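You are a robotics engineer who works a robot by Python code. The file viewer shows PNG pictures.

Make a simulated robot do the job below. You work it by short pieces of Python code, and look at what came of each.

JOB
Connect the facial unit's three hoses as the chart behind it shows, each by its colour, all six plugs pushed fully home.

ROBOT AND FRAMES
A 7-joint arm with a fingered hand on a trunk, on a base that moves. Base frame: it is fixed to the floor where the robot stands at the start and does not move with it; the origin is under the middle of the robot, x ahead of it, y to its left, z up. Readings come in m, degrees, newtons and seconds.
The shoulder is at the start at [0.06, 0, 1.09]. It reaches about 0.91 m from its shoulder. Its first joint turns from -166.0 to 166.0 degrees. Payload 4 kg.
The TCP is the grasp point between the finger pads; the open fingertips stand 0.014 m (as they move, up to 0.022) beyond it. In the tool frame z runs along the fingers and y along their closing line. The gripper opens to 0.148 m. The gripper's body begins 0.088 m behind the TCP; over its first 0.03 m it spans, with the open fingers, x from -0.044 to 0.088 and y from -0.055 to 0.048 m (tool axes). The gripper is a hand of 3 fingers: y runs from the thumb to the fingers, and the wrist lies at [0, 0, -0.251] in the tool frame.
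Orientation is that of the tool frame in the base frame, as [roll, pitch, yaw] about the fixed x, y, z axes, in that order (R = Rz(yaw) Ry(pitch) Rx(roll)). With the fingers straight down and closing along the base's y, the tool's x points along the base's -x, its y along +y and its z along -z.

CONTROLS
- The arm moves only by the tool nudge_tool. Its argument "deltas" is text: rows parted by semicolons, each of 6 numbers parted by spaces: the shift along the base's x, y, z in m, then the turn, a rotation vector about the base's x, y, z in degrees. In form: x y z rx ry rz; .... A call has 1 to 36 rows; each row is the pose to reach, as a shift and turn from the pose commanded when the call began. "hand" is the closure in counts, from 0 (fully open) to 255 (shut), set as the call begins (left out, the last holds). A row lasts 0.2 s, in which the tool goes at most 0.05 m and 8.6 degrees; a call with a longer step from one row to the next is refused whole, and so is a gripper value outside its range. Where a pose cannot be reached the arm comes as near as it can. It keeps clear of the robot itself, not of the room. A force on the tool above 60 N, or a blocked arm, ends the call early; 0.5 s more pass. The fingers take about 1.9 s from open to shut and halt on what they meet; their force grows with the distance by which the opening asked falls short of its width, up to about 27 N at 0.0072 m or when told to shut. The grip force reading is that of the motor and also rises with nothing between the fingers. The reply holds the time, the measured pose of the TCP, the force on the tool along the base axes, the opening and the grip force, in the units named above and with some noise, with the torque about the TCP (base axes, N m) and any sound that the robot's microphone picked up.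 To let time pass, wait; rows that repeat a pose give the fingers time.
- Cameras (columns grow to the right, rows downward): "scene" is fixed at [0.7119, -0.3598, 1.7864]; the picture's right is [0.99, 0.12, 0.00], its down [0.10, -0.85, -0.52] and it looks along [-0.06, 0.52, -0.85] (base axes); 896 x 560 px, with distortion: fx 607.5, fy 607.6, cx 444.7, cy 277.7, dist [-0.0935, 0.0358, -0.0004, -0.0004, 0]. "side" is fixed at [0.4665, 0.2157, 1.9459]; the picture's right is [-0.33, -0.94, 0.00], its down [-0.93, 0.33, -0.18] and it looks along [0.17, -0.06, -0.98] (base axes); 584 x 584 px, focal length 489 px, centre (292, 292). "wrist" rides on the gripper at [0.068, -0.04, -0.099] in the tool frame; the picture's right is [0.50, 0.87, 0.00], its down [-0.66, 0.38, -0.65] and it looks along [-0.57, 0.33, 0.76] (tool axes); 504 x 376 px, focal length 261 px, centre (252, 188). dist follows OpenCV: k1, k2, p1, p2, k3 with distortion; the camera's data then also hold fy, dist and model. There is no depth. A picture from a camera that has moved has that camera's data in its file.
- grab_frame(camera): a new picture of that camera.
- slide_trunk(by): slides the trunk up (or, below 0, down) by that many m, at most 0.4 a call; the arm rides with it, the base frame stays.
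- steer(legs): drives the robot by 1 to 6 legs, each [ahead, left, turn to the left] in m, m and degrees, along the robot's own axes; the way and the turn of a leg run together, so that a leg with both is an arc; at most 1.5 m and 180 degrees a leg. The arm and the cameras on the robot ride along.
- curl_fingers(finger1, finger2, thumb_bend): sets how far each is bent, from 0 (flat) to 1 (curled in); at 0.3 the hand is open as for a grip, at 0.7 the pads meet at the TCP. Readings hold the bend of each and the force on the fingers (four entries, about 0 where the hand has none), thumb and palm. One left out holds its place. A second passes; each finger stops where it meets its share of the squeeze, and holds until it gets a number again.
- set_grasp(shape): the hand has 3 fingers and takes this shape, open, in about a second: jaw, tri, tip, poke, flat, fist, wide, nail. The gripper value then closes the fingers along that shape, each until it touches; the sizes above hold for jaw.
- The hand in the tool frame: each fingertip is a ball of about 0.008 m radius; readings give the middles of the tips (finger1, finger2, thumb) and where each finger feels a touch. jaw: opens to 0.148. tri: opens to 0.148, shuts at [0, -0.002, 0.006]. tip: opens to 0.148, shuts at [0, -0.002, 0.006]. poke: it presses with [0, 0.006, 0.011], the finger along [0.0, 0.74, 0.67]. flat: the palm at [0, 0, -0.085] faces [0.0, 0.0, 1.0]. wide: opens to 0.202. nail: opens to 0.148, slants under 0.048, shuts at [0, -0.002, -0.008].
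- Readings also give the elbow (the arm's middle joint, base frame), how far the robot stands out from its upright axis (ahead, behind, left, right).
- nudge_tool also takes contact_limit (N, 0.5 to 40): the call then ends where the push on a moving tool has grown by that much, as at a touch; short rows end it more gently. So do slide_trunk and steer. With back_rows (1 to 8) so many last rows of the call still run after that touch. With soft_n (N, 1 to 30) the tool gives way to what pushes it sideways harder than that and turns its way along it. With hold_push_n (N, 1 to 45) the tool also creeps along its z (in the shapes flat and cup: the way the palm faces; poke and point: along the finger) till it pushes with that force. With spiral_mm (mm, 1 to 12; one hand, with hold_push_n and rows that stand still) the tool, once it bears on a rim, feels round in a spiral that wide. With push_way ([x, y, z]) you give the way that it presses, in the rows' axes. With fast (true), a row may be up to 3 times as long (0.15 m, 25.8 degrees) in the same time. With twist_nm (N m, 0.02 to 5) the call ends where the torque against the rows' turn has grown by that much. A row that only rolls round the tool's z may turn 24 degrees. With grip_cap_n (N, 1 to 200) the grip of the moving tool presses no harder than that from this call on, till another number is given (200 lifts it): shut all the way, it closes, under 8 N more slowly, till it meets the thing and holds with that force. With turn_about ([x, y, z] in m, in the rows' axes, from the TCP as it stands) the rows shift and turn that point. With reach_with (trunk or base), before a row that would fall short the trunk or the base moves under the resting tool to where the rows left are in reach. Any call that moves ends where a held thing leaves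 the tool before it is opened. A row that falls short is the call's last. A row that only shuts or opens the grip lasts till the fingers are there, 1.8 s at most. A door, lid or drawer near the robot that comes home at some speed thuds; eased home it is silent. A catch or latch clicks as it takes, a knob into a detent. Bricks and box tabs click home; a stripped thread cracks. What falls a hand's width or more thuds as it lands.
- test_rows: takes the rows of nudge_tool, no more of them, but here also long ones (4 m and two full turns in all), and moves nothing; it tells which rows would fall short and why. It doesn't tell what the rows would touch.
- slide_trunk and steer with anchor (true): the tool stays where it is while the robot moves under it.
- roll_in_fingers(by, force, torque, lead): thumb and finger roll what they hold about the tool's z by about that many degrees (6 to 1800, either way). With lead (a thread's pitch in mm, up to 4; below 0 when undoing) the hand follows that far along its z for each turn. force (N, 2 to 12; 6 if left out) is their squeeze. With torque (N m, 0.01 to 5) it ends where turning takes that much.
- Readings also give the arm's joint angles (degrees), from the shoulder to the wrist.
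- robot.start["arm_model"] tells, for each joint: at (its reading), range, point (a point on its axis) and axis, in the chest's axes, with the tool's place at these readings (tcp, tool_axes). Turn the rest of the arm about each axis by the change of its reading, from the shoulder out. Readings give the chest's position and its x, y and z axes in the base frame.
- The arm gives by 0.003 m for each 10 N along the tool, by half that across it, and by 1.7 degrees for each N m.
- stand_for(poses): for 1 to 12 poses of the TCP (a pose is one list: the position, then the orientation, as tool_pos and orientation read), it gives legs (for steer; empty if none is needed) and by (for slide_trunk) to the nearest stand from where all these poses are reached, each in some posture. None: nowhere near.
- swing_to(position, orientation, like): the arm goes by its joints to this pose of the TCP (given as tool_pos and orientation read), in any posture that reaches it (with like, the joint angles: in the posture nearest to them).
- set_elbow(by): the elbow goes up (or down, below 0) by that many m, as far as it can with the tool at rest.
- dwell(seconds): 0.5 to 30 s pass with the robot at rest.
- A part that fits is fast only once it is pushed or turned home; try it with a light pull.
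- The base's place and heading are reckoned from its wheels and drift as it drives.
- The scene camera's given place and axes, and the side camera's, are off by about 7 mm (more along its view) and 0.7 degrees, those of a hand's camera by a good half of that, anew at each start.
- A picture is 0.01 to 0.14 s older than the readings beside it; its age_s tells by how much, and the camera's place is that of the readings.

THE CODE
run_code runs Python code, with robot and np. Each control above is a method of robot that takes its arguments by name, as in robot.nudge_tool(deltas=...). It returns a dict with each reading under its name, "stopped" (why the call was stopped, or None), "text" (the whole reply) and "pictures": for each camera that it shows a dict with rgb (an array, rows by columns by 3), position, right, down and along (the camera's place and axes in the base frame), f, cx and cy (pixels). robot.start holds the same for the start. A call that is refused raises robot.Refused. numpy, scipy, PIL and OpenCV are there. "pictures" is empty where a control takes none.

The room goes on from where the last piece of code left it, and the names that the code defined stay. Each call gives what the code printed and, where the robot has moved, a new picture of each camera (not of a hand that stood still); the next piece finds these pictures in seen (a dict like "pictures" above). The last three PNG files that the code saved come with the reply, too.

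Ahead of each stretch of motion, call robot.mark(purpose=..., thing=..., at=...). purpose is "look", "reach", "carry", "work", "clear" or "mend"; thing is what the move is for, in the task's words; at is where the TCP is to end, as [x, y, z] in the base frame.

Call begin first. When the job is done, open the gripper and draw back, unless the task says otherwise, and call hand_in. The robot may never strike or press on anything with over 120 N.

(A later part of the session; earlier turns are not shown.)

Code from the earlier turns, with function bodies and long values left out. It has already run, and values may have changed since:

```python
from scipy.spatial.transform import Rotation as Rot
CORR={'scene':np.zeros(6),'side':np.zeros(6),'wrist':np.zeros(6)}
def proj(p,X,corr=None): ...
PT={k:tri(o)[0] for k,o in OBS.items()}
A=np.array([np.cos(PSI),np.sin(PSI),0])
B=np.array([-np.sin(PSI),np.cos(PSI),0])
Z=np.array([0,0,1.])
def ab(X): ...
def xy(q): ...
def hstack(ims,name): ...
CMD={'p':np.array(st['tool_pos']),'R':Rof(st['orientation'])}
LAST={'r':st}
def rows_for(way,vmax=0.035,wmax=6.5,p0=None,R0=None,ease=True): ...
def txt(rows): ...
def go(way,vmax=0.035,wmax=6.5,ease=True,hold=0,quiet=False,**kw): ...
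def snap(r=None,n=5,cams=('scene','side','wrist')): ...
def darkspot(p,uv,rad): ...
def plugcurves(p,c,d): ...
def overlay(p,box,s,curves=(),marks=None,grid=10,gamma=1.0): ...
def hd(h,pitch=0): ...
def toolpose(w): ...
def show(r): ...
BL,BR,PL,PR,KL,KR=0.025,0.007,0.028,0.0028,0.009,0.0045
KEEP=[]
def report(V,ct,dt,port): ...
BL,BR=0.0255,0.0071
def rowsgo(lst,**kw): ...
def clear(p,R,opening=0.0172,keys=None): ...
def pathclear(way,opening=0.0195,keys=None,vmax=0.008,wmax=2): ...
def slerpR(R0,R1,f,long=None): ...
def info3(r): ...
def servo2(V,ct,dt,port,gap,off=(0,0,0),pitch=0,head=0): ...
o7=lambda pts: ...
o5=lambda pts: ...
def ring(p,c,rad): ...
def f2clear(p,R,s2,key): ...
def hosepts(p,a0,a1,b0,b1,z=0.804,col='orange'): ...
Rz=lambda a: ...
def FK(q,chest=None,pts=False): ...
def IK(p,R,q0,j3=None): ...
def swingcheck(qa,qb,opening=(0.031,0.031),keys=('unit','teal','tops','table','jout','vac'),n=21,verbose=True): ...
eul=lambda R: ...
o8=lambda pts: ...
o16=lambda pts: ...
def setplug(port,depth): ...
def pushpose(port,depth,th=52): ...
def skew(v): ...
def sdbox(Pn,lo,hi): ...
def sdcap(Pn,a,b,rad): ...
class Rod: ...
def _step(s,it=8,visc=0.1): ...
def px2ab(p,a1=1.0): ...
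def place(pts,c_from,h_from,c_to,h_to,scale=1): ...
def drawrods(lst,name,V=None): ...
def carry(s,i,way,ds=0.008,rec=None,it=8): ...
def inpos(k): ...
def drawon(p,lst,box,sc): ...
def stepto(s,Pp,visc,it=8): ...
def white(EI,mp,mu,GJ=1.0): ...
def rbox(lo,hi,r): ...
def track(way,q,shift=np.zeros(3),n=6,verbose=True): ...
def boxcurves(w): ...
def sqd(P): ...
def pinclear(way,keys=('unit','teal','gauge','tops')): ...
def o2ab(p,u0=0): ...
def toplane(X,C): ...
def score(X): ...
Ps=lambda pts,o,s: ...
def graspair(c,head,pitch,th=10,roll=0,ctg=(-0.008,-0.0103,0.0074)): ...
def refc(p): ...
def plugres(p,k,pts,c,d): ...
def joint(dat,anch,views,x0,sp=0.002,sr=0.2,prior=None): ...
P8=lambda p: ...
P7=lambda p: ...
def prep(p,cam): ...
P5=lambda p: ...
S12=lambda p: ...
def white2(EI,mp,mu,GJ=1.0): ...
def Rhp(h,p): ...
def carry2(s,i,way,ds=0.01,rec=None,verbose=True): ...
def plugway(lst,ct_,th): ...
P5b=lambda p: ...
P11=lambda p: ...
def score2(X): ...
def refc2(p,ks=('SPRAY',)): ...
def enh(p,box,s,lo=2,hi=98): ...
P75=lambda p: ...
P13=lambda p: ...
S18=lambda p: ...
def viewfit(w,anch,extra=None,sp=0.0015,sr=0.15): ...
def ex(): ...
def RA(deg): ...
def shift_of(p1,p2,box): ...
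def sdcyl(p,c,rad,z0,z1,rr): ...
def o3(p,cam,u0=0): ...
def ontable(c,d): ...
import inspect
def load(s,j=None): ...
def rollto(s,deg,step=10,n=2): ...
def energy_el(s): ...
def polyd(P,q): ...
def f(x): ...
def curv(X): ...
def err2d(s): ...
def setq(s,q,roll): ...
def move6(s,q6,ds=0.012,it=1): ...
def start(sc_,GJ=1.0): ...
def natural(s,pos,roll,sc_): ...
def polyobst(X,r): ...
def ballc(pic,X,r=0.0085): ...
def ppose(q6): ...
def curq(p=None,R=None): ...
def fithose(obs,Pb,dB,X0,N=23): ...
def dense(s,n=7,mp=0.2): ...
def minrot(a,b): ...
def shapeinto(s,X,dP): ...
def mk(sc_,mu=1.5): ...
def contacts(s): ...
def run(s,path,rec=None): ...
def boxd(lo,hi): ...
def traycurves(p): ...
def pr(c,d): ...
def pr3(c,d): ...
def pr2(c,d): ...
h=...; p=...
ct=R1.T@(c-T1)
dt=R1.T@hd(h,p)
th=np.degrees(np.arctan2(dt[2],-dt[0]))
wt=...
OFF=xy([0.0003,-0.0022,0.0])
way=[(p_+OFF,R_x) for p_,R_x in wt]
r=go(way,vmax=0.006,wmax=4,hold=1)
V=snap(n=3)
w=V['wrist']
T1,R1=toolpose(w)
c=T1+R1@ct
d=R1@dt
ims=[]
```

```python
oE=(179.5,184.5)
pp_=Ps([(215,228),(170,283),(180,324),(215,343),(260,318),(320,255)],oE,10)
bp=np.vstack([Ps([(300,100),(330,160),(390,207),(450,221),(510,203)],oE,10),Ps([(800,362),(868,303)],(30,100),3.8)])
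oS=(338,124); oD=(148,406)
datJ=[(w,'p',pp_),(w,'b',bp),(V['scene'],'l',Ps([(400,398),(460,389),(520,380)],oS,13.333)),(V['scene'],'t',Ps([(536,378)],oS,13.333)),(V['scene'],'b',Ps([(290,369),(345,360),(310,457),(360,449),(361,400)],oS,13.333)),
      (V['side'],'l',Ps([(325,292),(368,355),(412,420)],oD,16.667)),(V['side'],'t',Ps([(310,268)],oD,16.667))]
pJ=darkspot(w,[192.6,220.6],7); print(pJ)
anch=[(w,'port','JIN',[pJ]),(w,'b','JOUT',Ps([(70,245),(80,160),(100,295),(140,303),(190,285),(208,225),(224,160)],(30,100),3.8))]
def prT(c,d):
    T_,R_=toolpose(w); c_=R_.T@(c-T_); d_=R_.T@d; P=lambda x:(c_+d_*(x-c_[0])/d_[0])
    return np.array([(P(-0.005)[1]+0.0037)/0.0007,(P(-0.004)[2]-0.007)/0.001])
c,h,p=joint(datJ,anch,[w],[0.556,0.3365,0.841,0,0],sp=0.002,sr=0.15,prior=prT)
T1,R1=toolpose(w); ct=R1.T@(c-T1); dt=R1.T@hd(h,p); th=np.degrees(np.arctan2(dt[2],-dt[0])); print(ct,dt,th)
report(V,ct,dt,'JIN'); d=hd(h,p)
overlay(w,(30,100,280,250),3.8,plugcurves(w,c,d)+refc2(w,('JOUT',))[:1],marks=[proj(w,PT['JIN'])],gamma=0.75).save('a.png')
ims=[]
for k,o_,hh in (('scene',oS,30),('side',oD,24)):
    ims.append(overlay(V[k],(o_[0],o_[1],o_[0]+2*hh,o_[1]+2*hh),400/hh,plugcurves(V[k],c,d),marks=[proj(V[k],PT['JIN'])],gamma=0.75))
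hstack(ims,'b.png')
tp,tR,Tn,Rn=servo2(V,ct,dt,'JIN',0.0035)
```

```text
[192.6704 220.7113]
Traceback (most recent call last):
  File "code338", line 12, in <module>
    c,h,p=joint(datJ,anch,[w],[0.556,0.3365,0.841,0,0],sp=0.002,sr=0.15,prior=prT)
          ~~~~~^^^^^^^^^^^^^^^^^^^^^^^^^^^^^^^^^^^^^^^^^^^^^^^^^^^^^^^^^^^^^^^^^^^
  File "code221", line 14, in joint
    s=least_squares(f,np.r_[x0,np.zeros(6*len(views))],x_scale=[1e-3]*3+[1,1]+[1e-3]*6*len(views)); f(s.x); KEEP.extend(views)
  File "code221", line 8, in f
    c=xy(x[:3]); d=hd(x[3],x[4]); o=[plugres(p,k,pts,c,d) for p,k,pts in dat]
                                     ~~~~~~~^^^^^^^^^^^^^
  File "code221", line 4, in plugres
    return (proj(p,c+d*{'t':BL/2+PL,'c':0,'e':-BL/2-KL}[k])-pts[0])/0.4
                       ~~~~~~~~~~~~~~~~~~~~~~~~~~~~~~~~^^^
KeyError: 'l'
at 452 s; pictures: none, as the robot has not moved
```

```python
_plugres0=plugres
def plugres(p,k,pts,c,d):
    if k=='l':
        u0,u1=proj(p,c),proj(p,c+d*0.04); e=(u1-u0)/np.linalg.norm(u1-u0); return ((pts-u0)@np.array([-e[1],e[0]]))/0.35
    return _plugres0(p,k,pts,c,d)
c,h,p=joint(datJ,anch,[w],[0.556,0.3365,0.841,0,0],sp=0.002,sr=0.15,prior=prT)
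T1,R1=toolpose(w); ct=R1.T@(c-T1); dt=R1.T@hd(h,p); th=np.degrees(np.arctan2(dt[2],-dt[0])); print(ct,dt,th)
report(V,ct,dt,'JIN'); d=hd(h,p)
overlay(w,(30,100,280,250),3.8,plugcurves(w,c,d)+refc2(w,('JOUT',))[:1],marks=[proj(w,PT['JIN'])],gamma=0.75).save('a.png')
ims=[]
for k,o_,hh in (('scene',oS,30),('side',oD,24)):
    ims.append(overlay(V[k],(o_[0],o_[1],o_[0]+2*hh,o_[1]+2*hh),400/hh,plugcurves(V[k],c,d),marks=[proj(V[k],PT['JIN'])],gamma=0.75))
hstack(ims,'b.png')
tp,tR,Tn,Rn=servo2(V,ct,dt,'JIN',0.0035)
print(proj(w,PT['JIN']))
```

```text
plug [ 0.5558  0.3371  0.8403  1.3647 -2.0417] sd [0.0005 0.0003 0.0004 0.4017 0.5609] rms 0.9
view [ 0.1686  1.3456 -0.3792] [ 0.1894 -0.0122 -0.0636]
[-0.0099 -0.0049  0.0066] [-0.9714 -0.0808  0.2232] 12.941011426340145
tip - port (a,b,z) mm [-8.2678  0.4797 -2.3914] dir [ 0.9991  0.0238 -0.0356]
delta ab mm [4.6657 0.7623 0.5324] turn [-0.     -2.0419 -1.3641]
[192.7516 222.5515]
at 452 s; pictures: a.png, b.png
```

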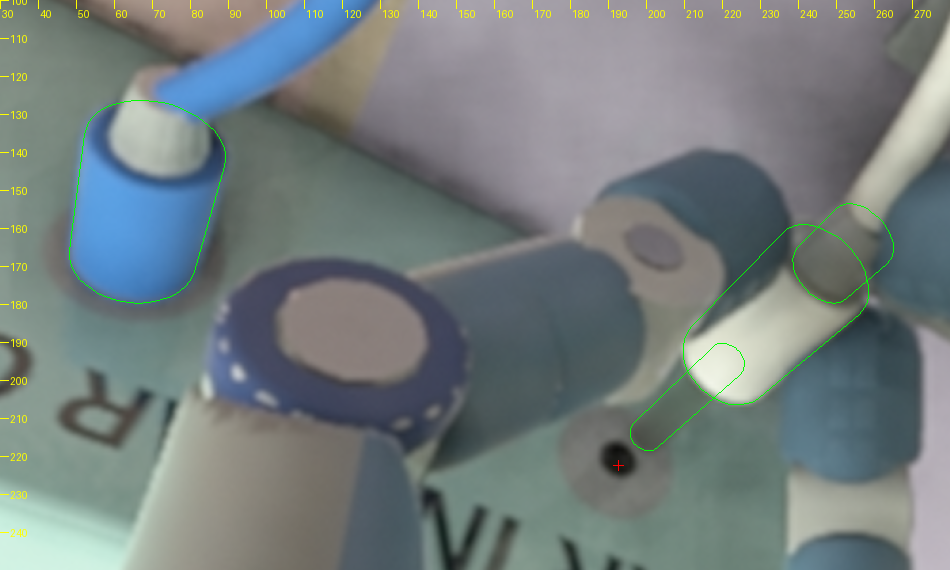

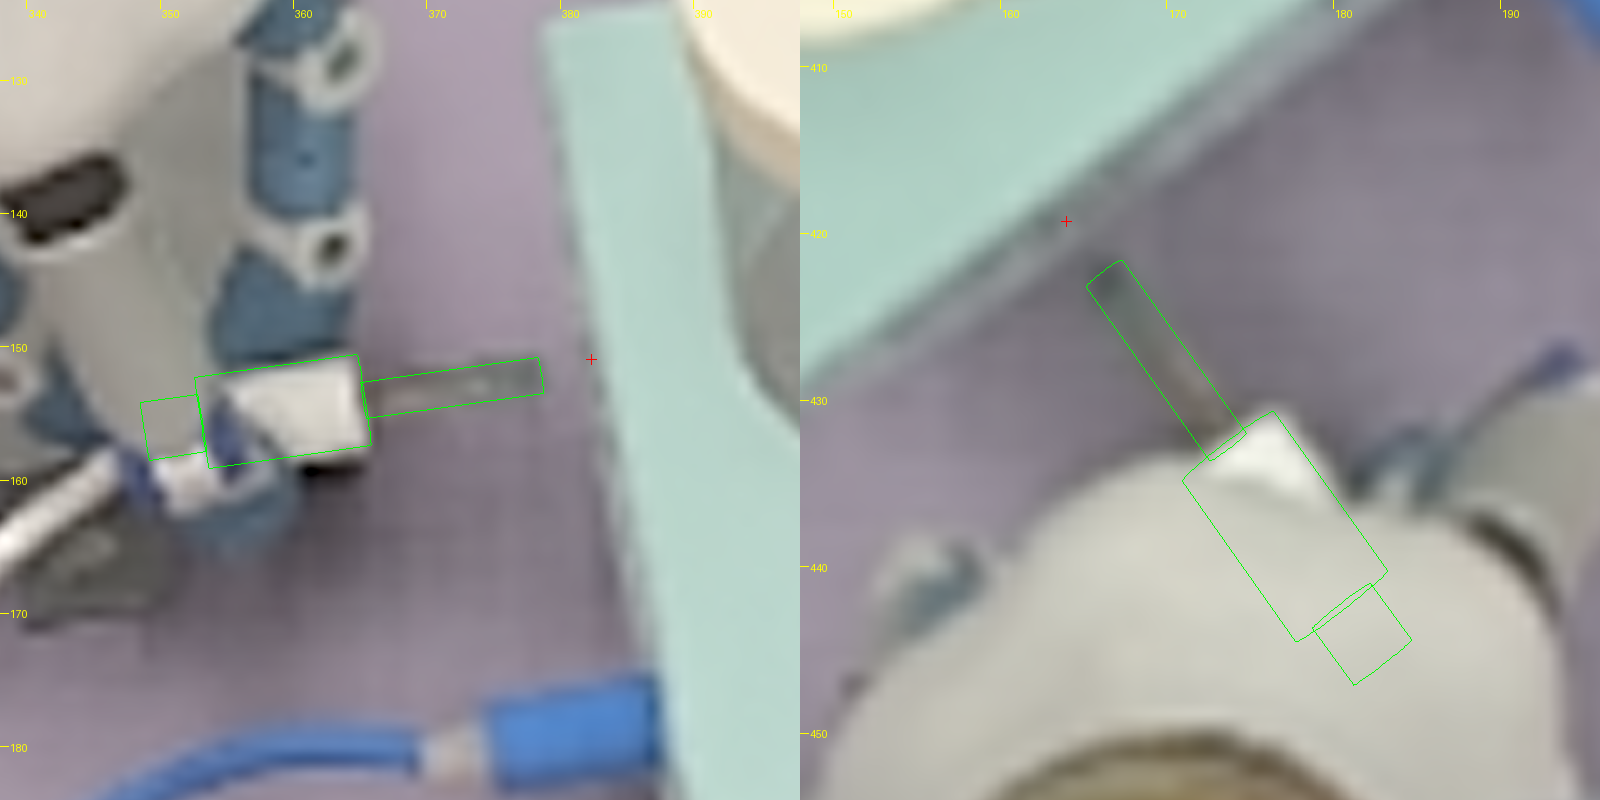

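```python
anch2=[(w,'port','JIN',[pJ])]*6+[(w,'b','JOUT',anch[1][3][[0,1,5,6]])]
c,h,p=joint(datJ,anch2,[w],[0.556,0.3365,0.841,0,0],sp=0.002,sr=0.15,prior=prT)
T1,R1=toolpose(w); ct=R1.T@(c-T1); dt=R1.T@hd(h,p); th=np.degrees(np.arctan2(dt[2],-dt[0])); print(ct,dt,th,proj(w,PT['JIN'])-pJ)
report(V,ct,dt,'JIN')
tp,tR,Tn,Rn=servo2(V,ct,dt,'JIN',0.0035)
robot.mark(purpose='work',thing='second plug of the white hose, into JAR IN',at=[float(v) for v in tp+A*0.018])
r=go([(tp,tR)],vmax=0.003,wmax=1,hold=1); info3(r)
V=snap(n=3); w=V['wrist']
pJ=darkspot(w,proj(w,PT['JIN'])+[-2,-3],5); 
hstack(enh(w,(180,185,235,240),10,2,85),'c.png')
T1,R1=toolpose(w); c=T1+R1@ct; d=R1@dt
overlay(w,(170,150,280,250),8.5,plugcurves(w,c,d),marks=[proj(w,c+d*(BL/2+PL+0.0035))],gamma=0.6).save('a.png')
```

```text
plug [ 0.5561  0.3372  0.8411  1.513  -2.1204] sd [0.0005 0.0003 0.0004 0.3994 0.5511] rms 0.91
view [0.844  1.5217 0.2431] [ 0.0834 -0.0947  0.1032]
[-0.0096 -0.005   0.0063] [-0.9709 -0.081   0.2253] 13.063814994649348 [0.1725 0.3841]
tip - port (a,b,z) mm [-7.9785  0.6574 -1.6645] dir [ 0.999   0.0264 -0.037 ]
delta ab mm [ 4.3874  0.7111 -0.2544] turn [-0.     -2.1206 -1.5123]
t: 453.4 | tool_pos: [0.4225, 0.4901, 0.8451] | orientation: [-179.5, 12.6, -157.6] | contact_force: [0.2, 0.1, 0.2] | torque: [0.0, -0.03, 0.01] | finger_gap: 0.0101 | gripper_force: 16.8 | bend: [0.67, 0.67, 0.66] | finger forces: [6.5, 9.5, 0.0, 0.1, 17.2, 0.0] | fingertips: [[0.011, 0.0075, 0.0073], [-0.01, 0.0075, 0.0076], [-0.0001, -0.0156, 0.0061]] | touch: [[0.009, 0.0008, 0.0055], [-0.0099, 0.0023, 0.0083], [-0.0001, -0.0116, 0.0073]] | joint angles: [-64.2, 63.2, 24.4, 60.7, -39.1, 56.8, -16.5]
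TCP ab [0.5509 0.3394 0.8451] F ab [0.2209 0.0348 0.2   ]
0 tip [0.5412 0.3461 0.8355] touch [0.5433 0.3395 0.8378] touch-tip tool [-2.  -6.7 -1.8] up 2.2
1 tip [0.5617 0.3478 0.8398] touch [0.5622 0.3426 0.8391] touch-tip tool [ 0.1 -5.2  0.7] up -0.7
2 tip [0.5536 0.3239 0.8393] touch [0.5536 0.3279 0.8381] touch-tip tool [0.  4.  1.2] up -1.2
at 453 s; pictures: scene, wrist, side, c.png, a.png
```

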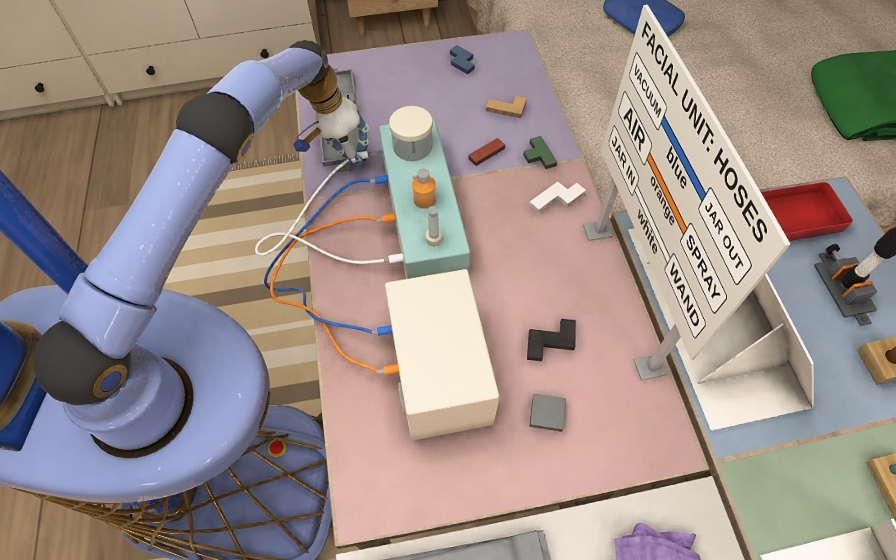

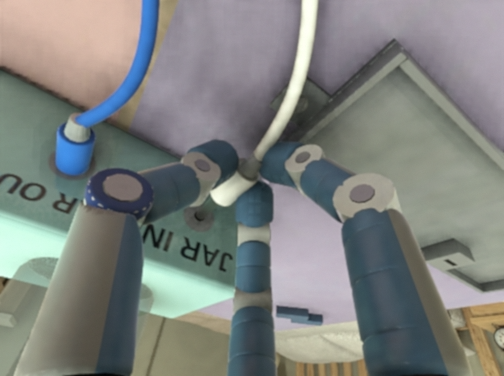

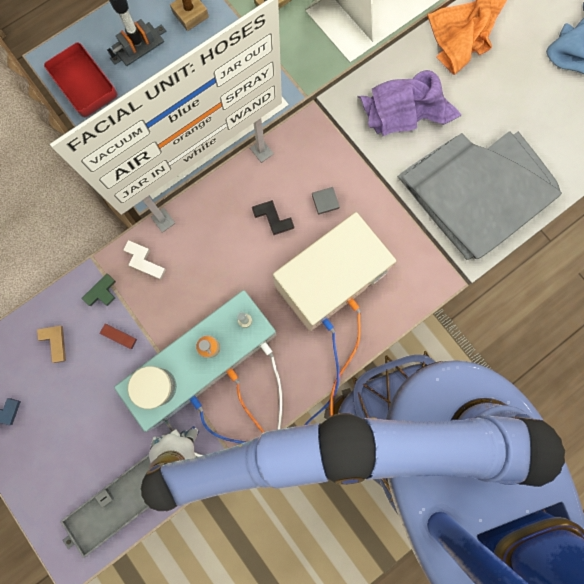

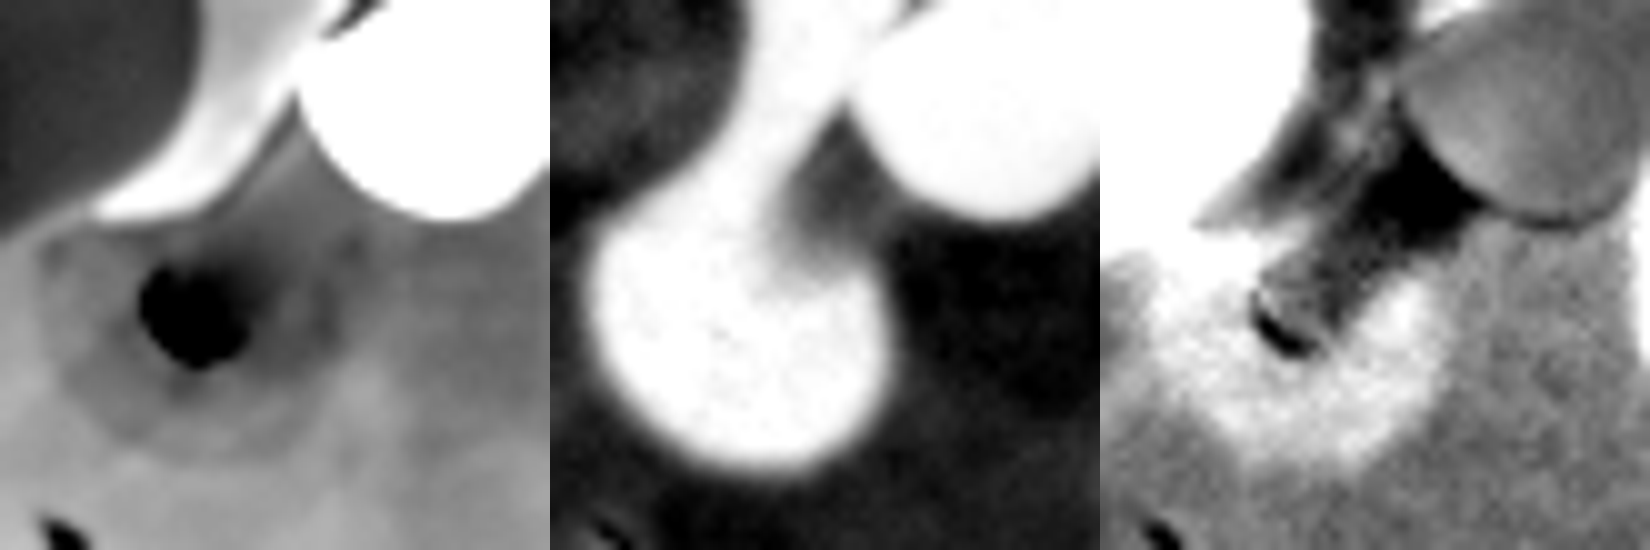

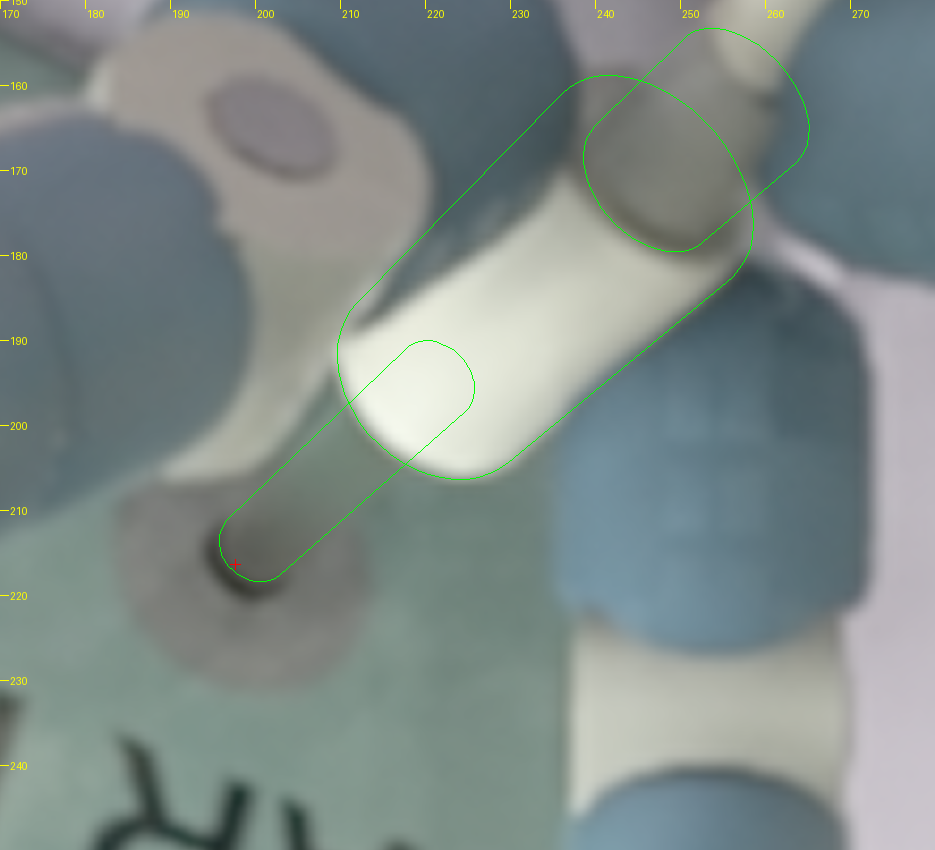

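```python
Vpre=V; wpre=w
viewfit(w,[(w,'port','JIN',[np.array([198.6,216.0])])],sp=0.002); Tt,Rt=toolpose(w); report(V,ct,dt,'JIN'); OFF=tp-Tt; print('OFF',ab(OFF))
r=rowsgo([(x,0,0) for x in (2,4,6,8,10,12,14,16,18,18)],contact_limit=10); info3(r)
print('travel',ab(np.array(r['tool_pos'])-tp)*1000)
```

```text
view [-0.0915  1.5757  0.6657] [ 0.0179 -0.0033  0.0225] res [0.1 0. ]
tip - port (a,b,z) mm [-4.7445 -0.9263  1.2872] dir [ 1.      0.0033 -0.0045]
OFF [ 0.0015 -0.0015 -0.0016]
t: 455.9 | tool_pos: [0.4389, 0.496, 0.8467] | orientation: [-179.6, 12.6, -157.6] | contact_force: [-3.8, -1.4, 0.6] | torque: [0.0, 0.07, -0.01] | finger_gap: 0.0109 | gripper_force: 8.6 | bend: [0.67, 0.67, 0.66] | finger forces: [3.0, 5.4, 0.0, 0.0, 9.3, 0.0] | fingertips: [[0.0113, 0.0061, 0.008], [-0.0105, 0.007, 0.0076], [-0.0002, -0.0177, 0.0079]] | touch: [[0.0109, 0.0, 0.0083], [-0.0093, 0.0023, 0.0092], [-0.0001, -0.0116, 0.0075]] | joint angles: [-63.5, 65.2, 24.7, 56.3, -38.6, 58.6, -19.3]
TCP ab [0.5683 0.3401 0.8467] F ab [-4.0454 -0.1855  0.6   ]
0 tip [0.5586 0.3453 0.8364] touch [0.5595 0.3393 0.8362] touch-tip tool [-0.4 -6.1  0.3] up -0.2
1 tip [0.5796 0.348  0.8415] touch [0.5792 0.3432 0.8397] touch-tip tool [ 1.2 -4.7  1.6] up -1.8
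2 tip [0.5717 0.3225 0.8392] touch [0.571  0.3286 0.8395] touch-tip tool [ 0.1  6.1 -0.4] up 0.3
travel [18.7493  0.9833  1.5472]
at 456 s; pictures: scene, wrist, side
```

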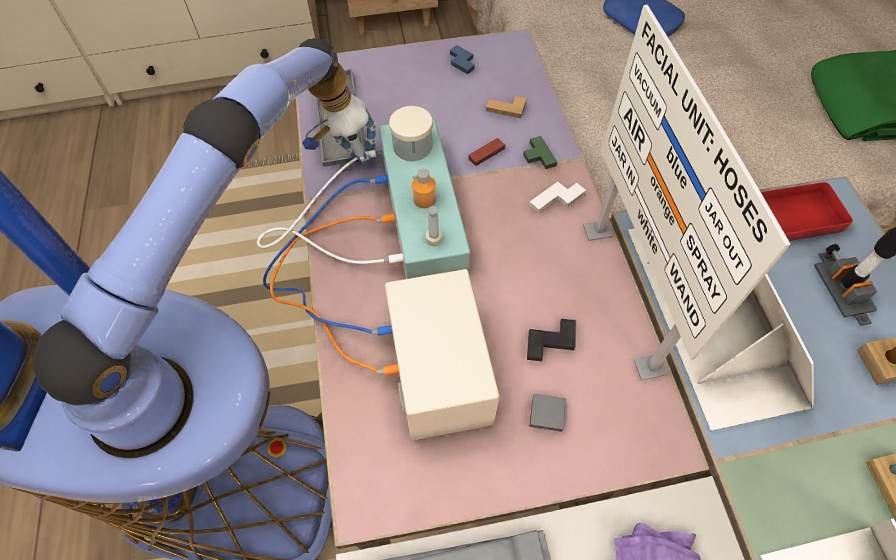

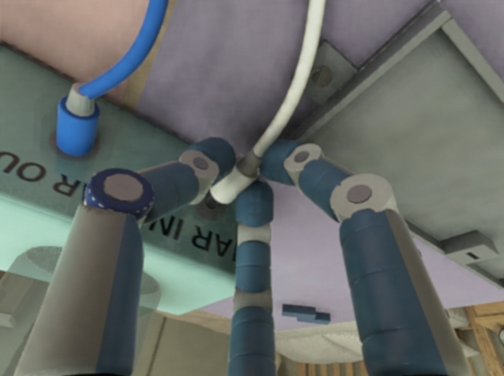

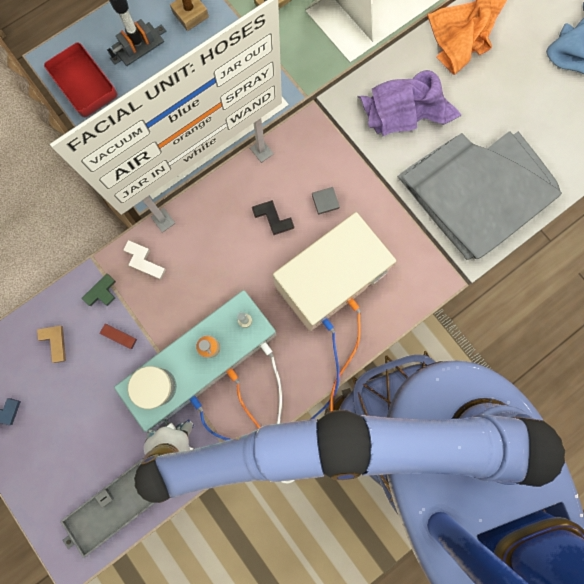

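```python
V=snap(n=3); w=V['wrist']; CORR[id(w)]=CORR[id(wpre)].copy(); KEEP.append(w); T1,R1=toolpose(w)
def inport(dep): return PT['JIN']+A*(dep-PL-BL/2)
ims=[overlay(V['scene'],(345,130,395,180),14,plugcurves(V['scene'],inport(0.014),A),marks=[proj(V['scene'],PT['JIN'])],gamma=0.75),
     overlay(w,(180,150,270,240),7.7,plugcurves(w,inport(0.014),A),marks=[proj(w,PT['JIN'])],gamma=0.6)]
hstack(ims,'a.png')
```

```text
at 456 s; pictures: a.png
```

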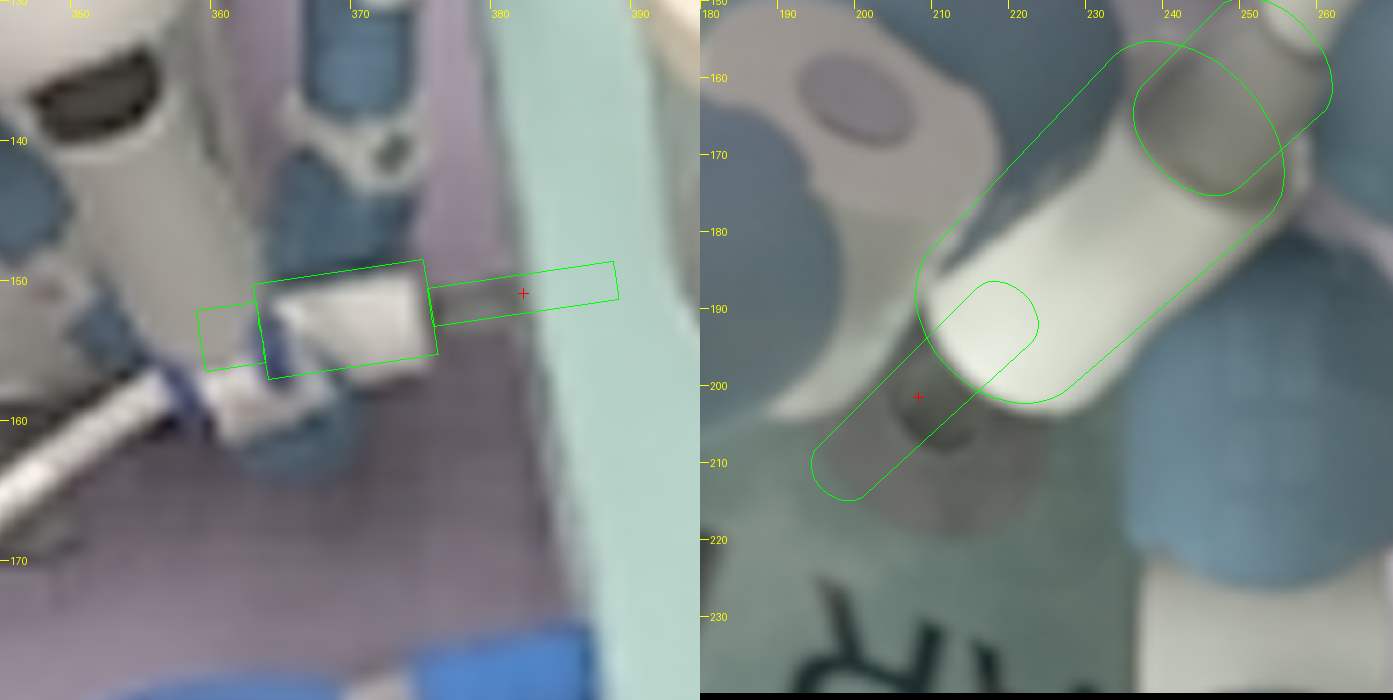

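```python
viewfit(w,[(w,'port','JIN',[np.array([210.6,203.8])])],sp=0.002); Tt,Rt=toolpose(w); rd=LAST['r']
print('true',ab(Tt),'cmd',ab(CMD['p']),'read',ab(np.array(rd['tool_pos'])))
OFF=xy([0.0005,-0.0012,-0.0003])
pp,Rr=pushpose('JIN',0.013); pc=pp+OFF; p0=CMD['p'].copy(); R0=CMD['R'].copy()
way=[(p0+xy([-0.007,0,0.008]),slerpR(R0,Rr,0.2)),(pc+Z*0.008+B*0.002-A*0.001,slerpR(R0,Rr,0.7)),(pc,Rr)]
print(ab(pc),np.degrees(Rot.from_matrix(Rr@R0.T).magnitude()))
OPN=(0.026,0.0165,0.026)
print(pathclear(way,OPN,keys=('teal','tops','joutb','tray','bl','table','plug')))
print(clear(pp+A*0.017-Z*0.0015,Rr,(0.010,0.0165,0.010),('teal','tops','joutb','tray','bl','table')))
q0=np.array(rd['joint angles']); sh=np.array(rd['tool_pos'])-FK(q0)[0]; track(way+[(pc+A*0.021,Rr)],q0,sh)
rows=rows_for(way+[(pc+A*0.021,Rr)],0.008,6); print(len(rows)); print(robot.test_rows(deltas=txt(rows))['text'][:300])
```

```text
view [-0.0743 -0.0241 -0.1206] [-0.0013  0.0018  0.    ] res [ 0. -0.]
true [0.5652 0.3409 0.8476] cmd [0.5676 0.3391 0.8452] read [0.5683 0.3401 0.8467]
[0.5605 0.3364 0.8479] 52.07550084562414
{'teal': 4.8, 'tops': 23.9, 'plug': -3.8, 'table': 25.0, 'tray': 11.0, 'bl': 14.9, 'joutb': 26.9}
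{'teal': 5.1, 'tops': 31.7, 'table': 27.4, 'tray': 16.3, 'bl': 25.3, 'joutb': 38.6}
[0.561 0.339 0.853] [-67.4  58.8  18.3  68.4 -43.5  48.7  -2.7] err 0 reach 0.539
[0.56  0.338 0.856] [-86.   56.3  -2.8  79.7 -58.7  39.4  41.5] err 0 reach 0.485
[0.561 0.336 0.848] [-96.   62.1 -12.7  78.9 -64.5  43.1  64.6] err 0 reach 0.476
[0.582 0.336 0.848] [-93.7  63.1 -12.7  76.5 -64.4  42.3  62.5] err 0 reach 0.489
14
every row is in reach
fingertips at the last pose, as now bent (base frame): [[0.452, 0.508, 0.839], [0.466, 0.502, 0.853], [0.459, 0.483, 0.837]]
at 456 s; pictures: scene, wrist, side
```

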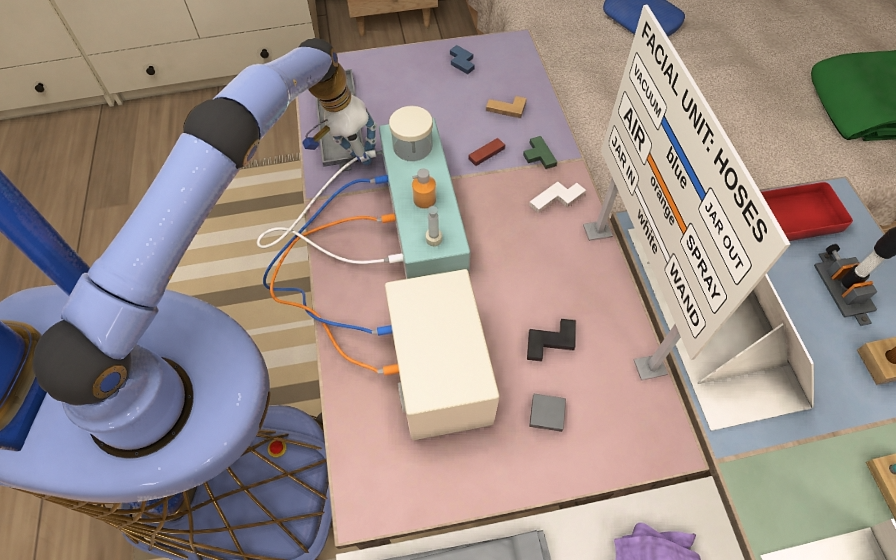

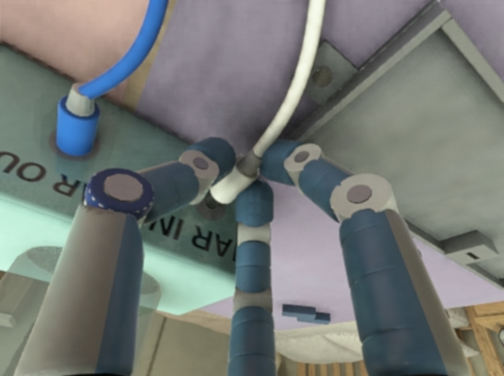

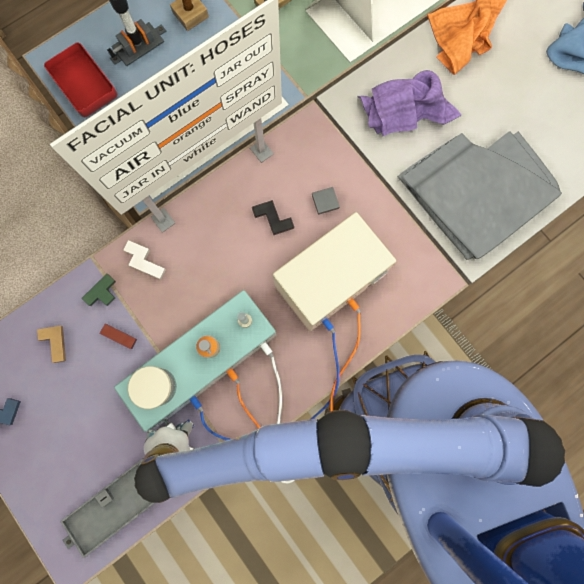

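```python
OPN=(0.027,0.0185,0.027)
for db in (0,0.002,0.003):
    way=[(p0+xy([-0.006,db,0.008]),slerpR(R0,Rr,0.15)),(pc+Z*0.008+B*0.002-A*0.001,slerpR(R0,Rr,0.7)),(pc,Rr)]
    rows=rows_for(way,0.008,6); o=[]
    for q in rows:
        cl=clear(p0-OFF+q[:3],Rot.from_rotvec(np.radians(q[3:])).as_matrix()@R0,OPN,('plug','teal')); o.append((cl['plug'],cl['teal']))
    print(db,o)
```

```text
0 [(-1.1, 4.2), (1.3, 8.1), (2.8, 9.9), (4.1, 11.6), (5.3, 13.8), (6.5, 16.5), (7.6, 18.9), (7.9, 20.5), (6.0, 20.7), (3.8, 20.8), (2.8, 20.8)]
0.002 [(-0.5, 4.2), (2.7, 8.1), (4.1, 9.9), (5.0, 11.6), (5.9, 13.8), (6.7, 16.5), (7.6, 18.9), (7.9, 20.5), (6.0, 20.7), (3.8, 20.8), (2.8, 20.8)]
0.003 [(-0.2, 4.2), (3.5, 8.1), (4.7, 9.9), (5.4, 11.6), (6.1, 13.8), (6.8, 16.5), (7.6, 18.9), (7.9, 20.5), (6.0, 20.7), (3.8, 20.8), (2.8, 20.8)]
at 456 s; pictures: none, as the robot has not moved
```

```python
way=[(p0+xy([-0.006,0.002,0.008]),slerpR(R0,Rr,0.15)),(pc+Z*0.008+B*0.002-A*0.001,slerpR(R0,Rr,0.7)),(pc,Rr)]
robot.mark(purpose='reach',thing='boot of the white plug in JAR IN',at=[float(v) for v in pc])
r=robot.curl_fingers(finger1=0.60,finger2=0.657,thumb_bend=0.60); LAST['r']=r; show(r)
r=go(way,vmax=0.008,wmax=6,hold=1)
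V=snap(n=3); w=V['wrist']; CORR[id(w)]=CORR[id(wpre)].copy(); KEEP.append(w)
ims=[overlay(V['scene'],(345,130,395,180),14,plugcurves(V['scene'],inport(0.013),A),marks=[proj(V['scene'],PT['JIN'])],gamma=0.75),
     overlay(w,(180,120,320,260),5,plugcurves(w,inport(0.013),A),marks=[proj(w,PT['JIN']),(250,168)],gamma=0.6)]
hstack(ims,'a.png')
```

```text
t: 457.2 | tool_pos: [0.4394, 0.4959, 0.8474] | orientation: [-179.6, 12.7, -157.6] | contact_force: [-0.1, -0.9, 1.1] | mean force: [-1.42, 0.24, -0.01] | torque: [-0.03, -0.01, -0.03] | finger_gap: 0.03 | gripper_force: 0.0 | bend: [0.6, 0.66, 0.6] | finger forces: [0.0, 0.0, 0.0, 0.0, 0.1, 0.0] | fingertips: [[0.0215, 0.012, 0.006], [-0.012, 0.0081, 0.0068], [0.0007, -0.0267, 0.0071]] | joint angles: [-63.5, 65.2, 24.6, 56.2, -38.7, 58.5, -19.4]
TCP ab [0.5688 0.3398 0.8474] F ab [-1.281   0.6581 -0.01  ]
t: 460.0 | tool_pos: [0.4322, 0.4913, 0.849] | orientation: [147.3, 43.1, 154.2] | contact_force: [0.0, 0.3, -0.8] | torque: [-0.03, -0.02, 0.02] | finger_gap: 0.0301 | gripper_force: 0.0 | bend: [0.6, 0.65, 0.6] | finger forces: [0.0, 0.0, 0.0, 0.1, 0.1, 0.0] | fingertips: [[0.0229, 0.0135, 0.0066], [-0.0141, 0.0082, 0.0065], [0.0007, -0.0266, 0.0059]] | joint angles: [-94.0, 62.0, -9.8, 78.0, -66.7, 44.9, 65.0]
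TCP ab [0.5605 0.3376 0.849 ] F ab [ 0.0907  0.286  -0.8   ]
at 460 s; pictures: scene, wrist, side, a.png
```

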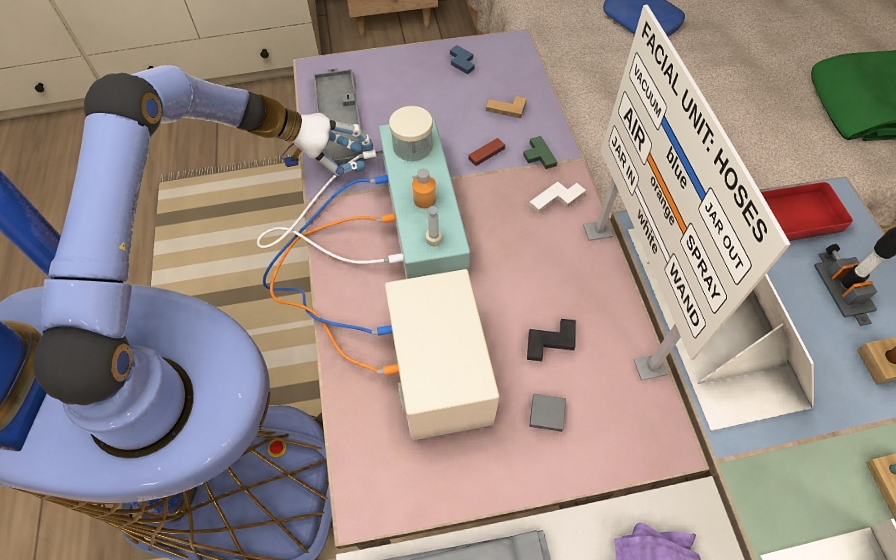

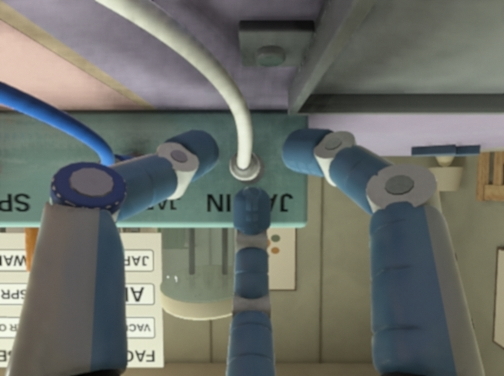

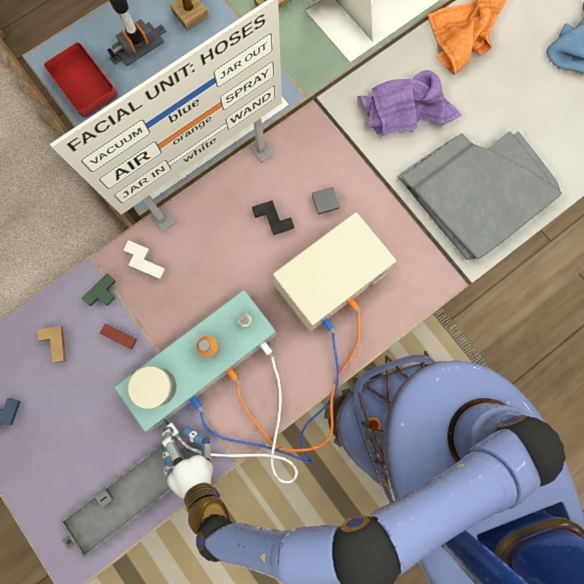

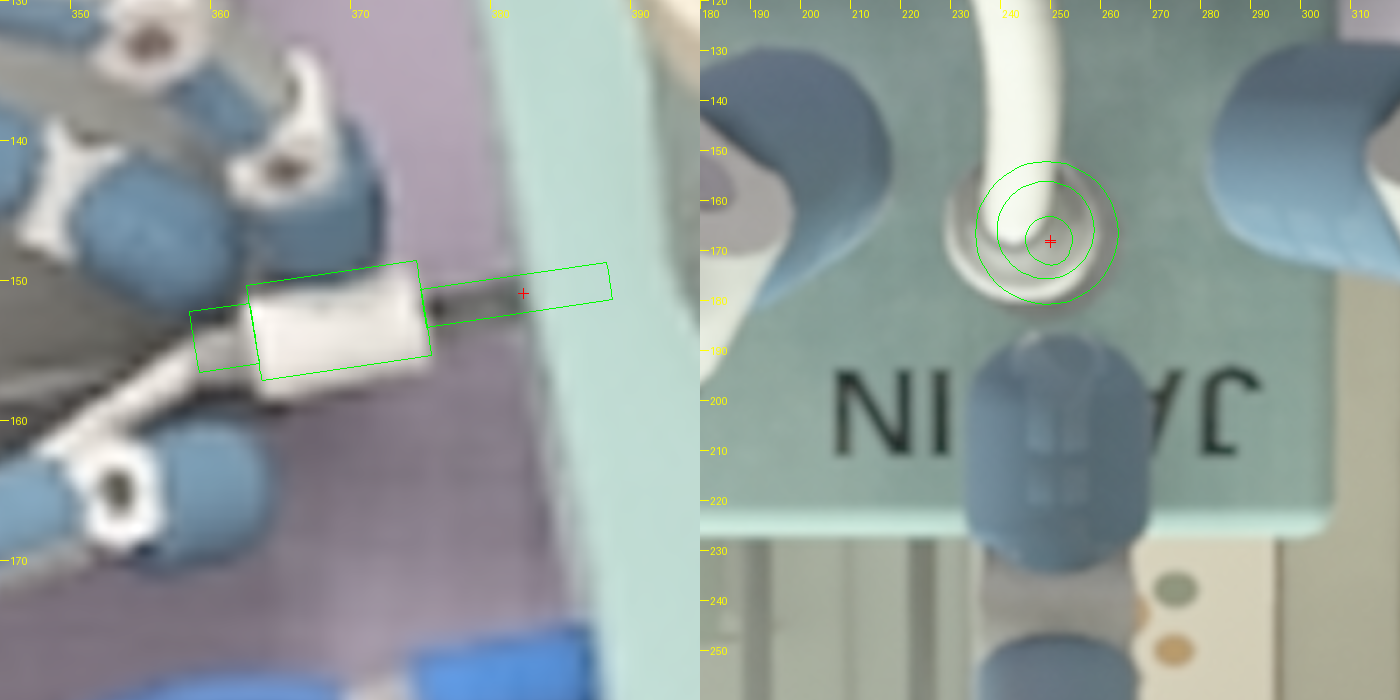

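```python
r=rowsgo([(0,-1.9,-0.5),(0,-1.9,-0.5)])
r=robot.curl_fingers(finger1=0.695,thumb_bend=0.695); LAST['r']=r; show(r); info3(r)
```

```text
t: 460.5 | tool_pos: [0.4346, 0.4891, 0.8475] | orientation: [147.3, 43.1, 154.3] | contact_force: [0.0, 0.8, 0.0] | torque: [0.0, 0.03, 0.0] | finger_gap: 0.0301 | gripper_force: 0.1 | bend: [0.6, 0.65, 0.6] | finger forces: [0.0, 0.0, 0.1, 0.0, 0.0, 0.0] | fingertips: [[0.0229, 0.0135, 0.0066], [-0.0141, 0.0082, 0.0065], [0.0007, -0.0266, 0.0059]] | joint angles: [-94.1, 61.7, -10.0, 78.9, -67.0, 44.6, 65.6]
TCP ab [0.5621 0.3348 0.8475] F ab [0.2419 0.7626 0.    ]
t: 461.8 | tool_pos: [0.4331, 0.4894, 0.8475] | orientation: [147.5, 42.9, 154.3] | contact_force: [-1.5, -0.2, -0.2] | mean force: [-1.15, -0.96, 0.07] | torque: [-0.02, 0.02, 0.07] | finger_gap: 0.0048 | gripper_force: 8.0 | bend: [0.67, 0.65, 0.69] | finger forces: [8.4, 0.0, 0.0, 0.1, 8.3, 0.1] | fingertips: [[0.0095, 0.0065, 0.0065], [-0.0141, 0.0082, 0.0065], [-0.0002, -0.0101, 0.0059]] | touch: [[0.0057, 0.0042, 0.0097], -, [0.0006, -0.0046, 0.0065]] | joint angles: [-94.1, 61.7, -9.9, 78.9, -66.9, 44.6, 65.5]
TCP ab [0.5608 0.3355 0.8475] F ab [-1.3864 -0.5673  0.07  ]
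0 tip [0.5629 0.3459 0.8396] touch [0.5667 0.342  0.8393] touch-tip tool [-3.8 -2.3  3.2] up -0.3
1 tip [0.576  0.3355 0.8563] no touch
2 tip [0.5624 0.3267 0.84  ] touch [0.5642 0.3318 0.8413] touch-tip tool [0.8 5.5 0.6] up 1.2
at 462 s; pictures: scene, wrist, side
```

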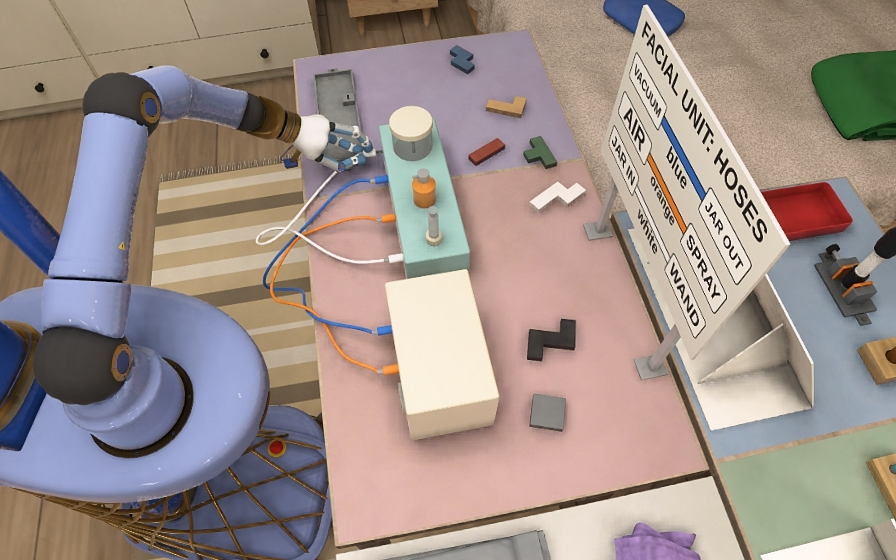

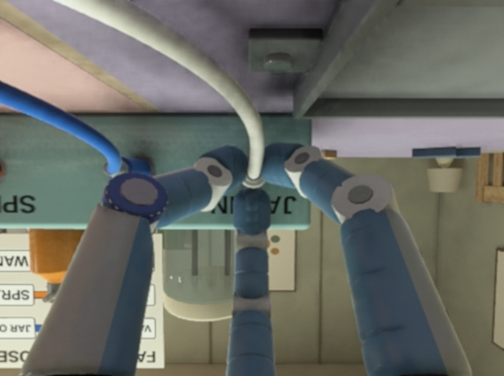

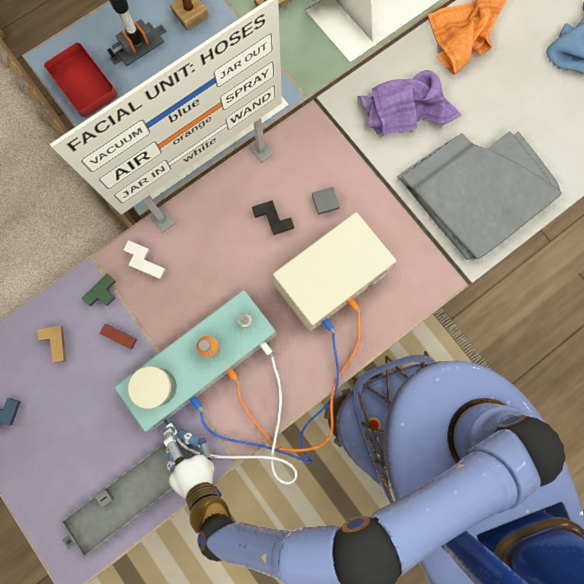

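```python
pP=CMD['p'].copy()
robot.mark(purpose='work',thing='white plug, pushed fully home in JAR IN',at=[float(v) for v in pP+A*0.018])
r=rowsgo([(x,0.6*x/20,-0.6*x/20) for x in (2,4,6,8,10,12,14,16,17.5,19,20,20)],contact_limit=19); info3(r)
print('travel',ab(np.array(r['tool_pos'])-pP)*1000); print([l for l in r['text'].split('\n') if 'heard' in l or 'stopped' in l])
```

```text
t: 465.1 | tool_pos: [0.4472, 0.4958, 0.8473] | orientation: [147.7, 42.8, 154.4] | contact_force: [-8.7, -3.5, 0.3] | torque: [-0.05, 0.06, -0.02] | finger_gap: 0.005 | gripper_force: 8.3 | bend: [0.68, 0.65, 0.67] | finger forces: [7.5, 0.1, 0.1, 0.0, 8.9, 0.1] | fingertips: [[0.0107, 0.0049, 0.0059], [-0.0141, 0.0082, 0.0065], [-0.0002, -0.0117, 0.0065]] | touch: [[0.0058, 0.0024, 0.0084], -, [-0.0001, -0.0073, 0.0084]] | joint angles: [-92.2, 62.8, -9.7, 76.4, -66.5, 44.1, 63.2] | heard: snap
TCP ab [0.5762 0.3374 0.8473] F ab [-9.3511 -0.7055  0.3   ]
0 tip [0.5766 0.347  0.8383] touch [0.5804 0.3423 0.8391] touch-tip tool [-4.9 -2.5  2.5] up 0.8
1 tip [0.5914 0.3374 0.8561] no touch
2 tip [0.5777 0.3271 0.8388] touch [0.5805 0.331  0.8393] touch-tip tool [0.1 4.4 1.9] up 0.5
travel [15.6436  2.8943 -0.147 ]
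['heard: snap']
at 465 s; pictures: scene, wrist, side
```

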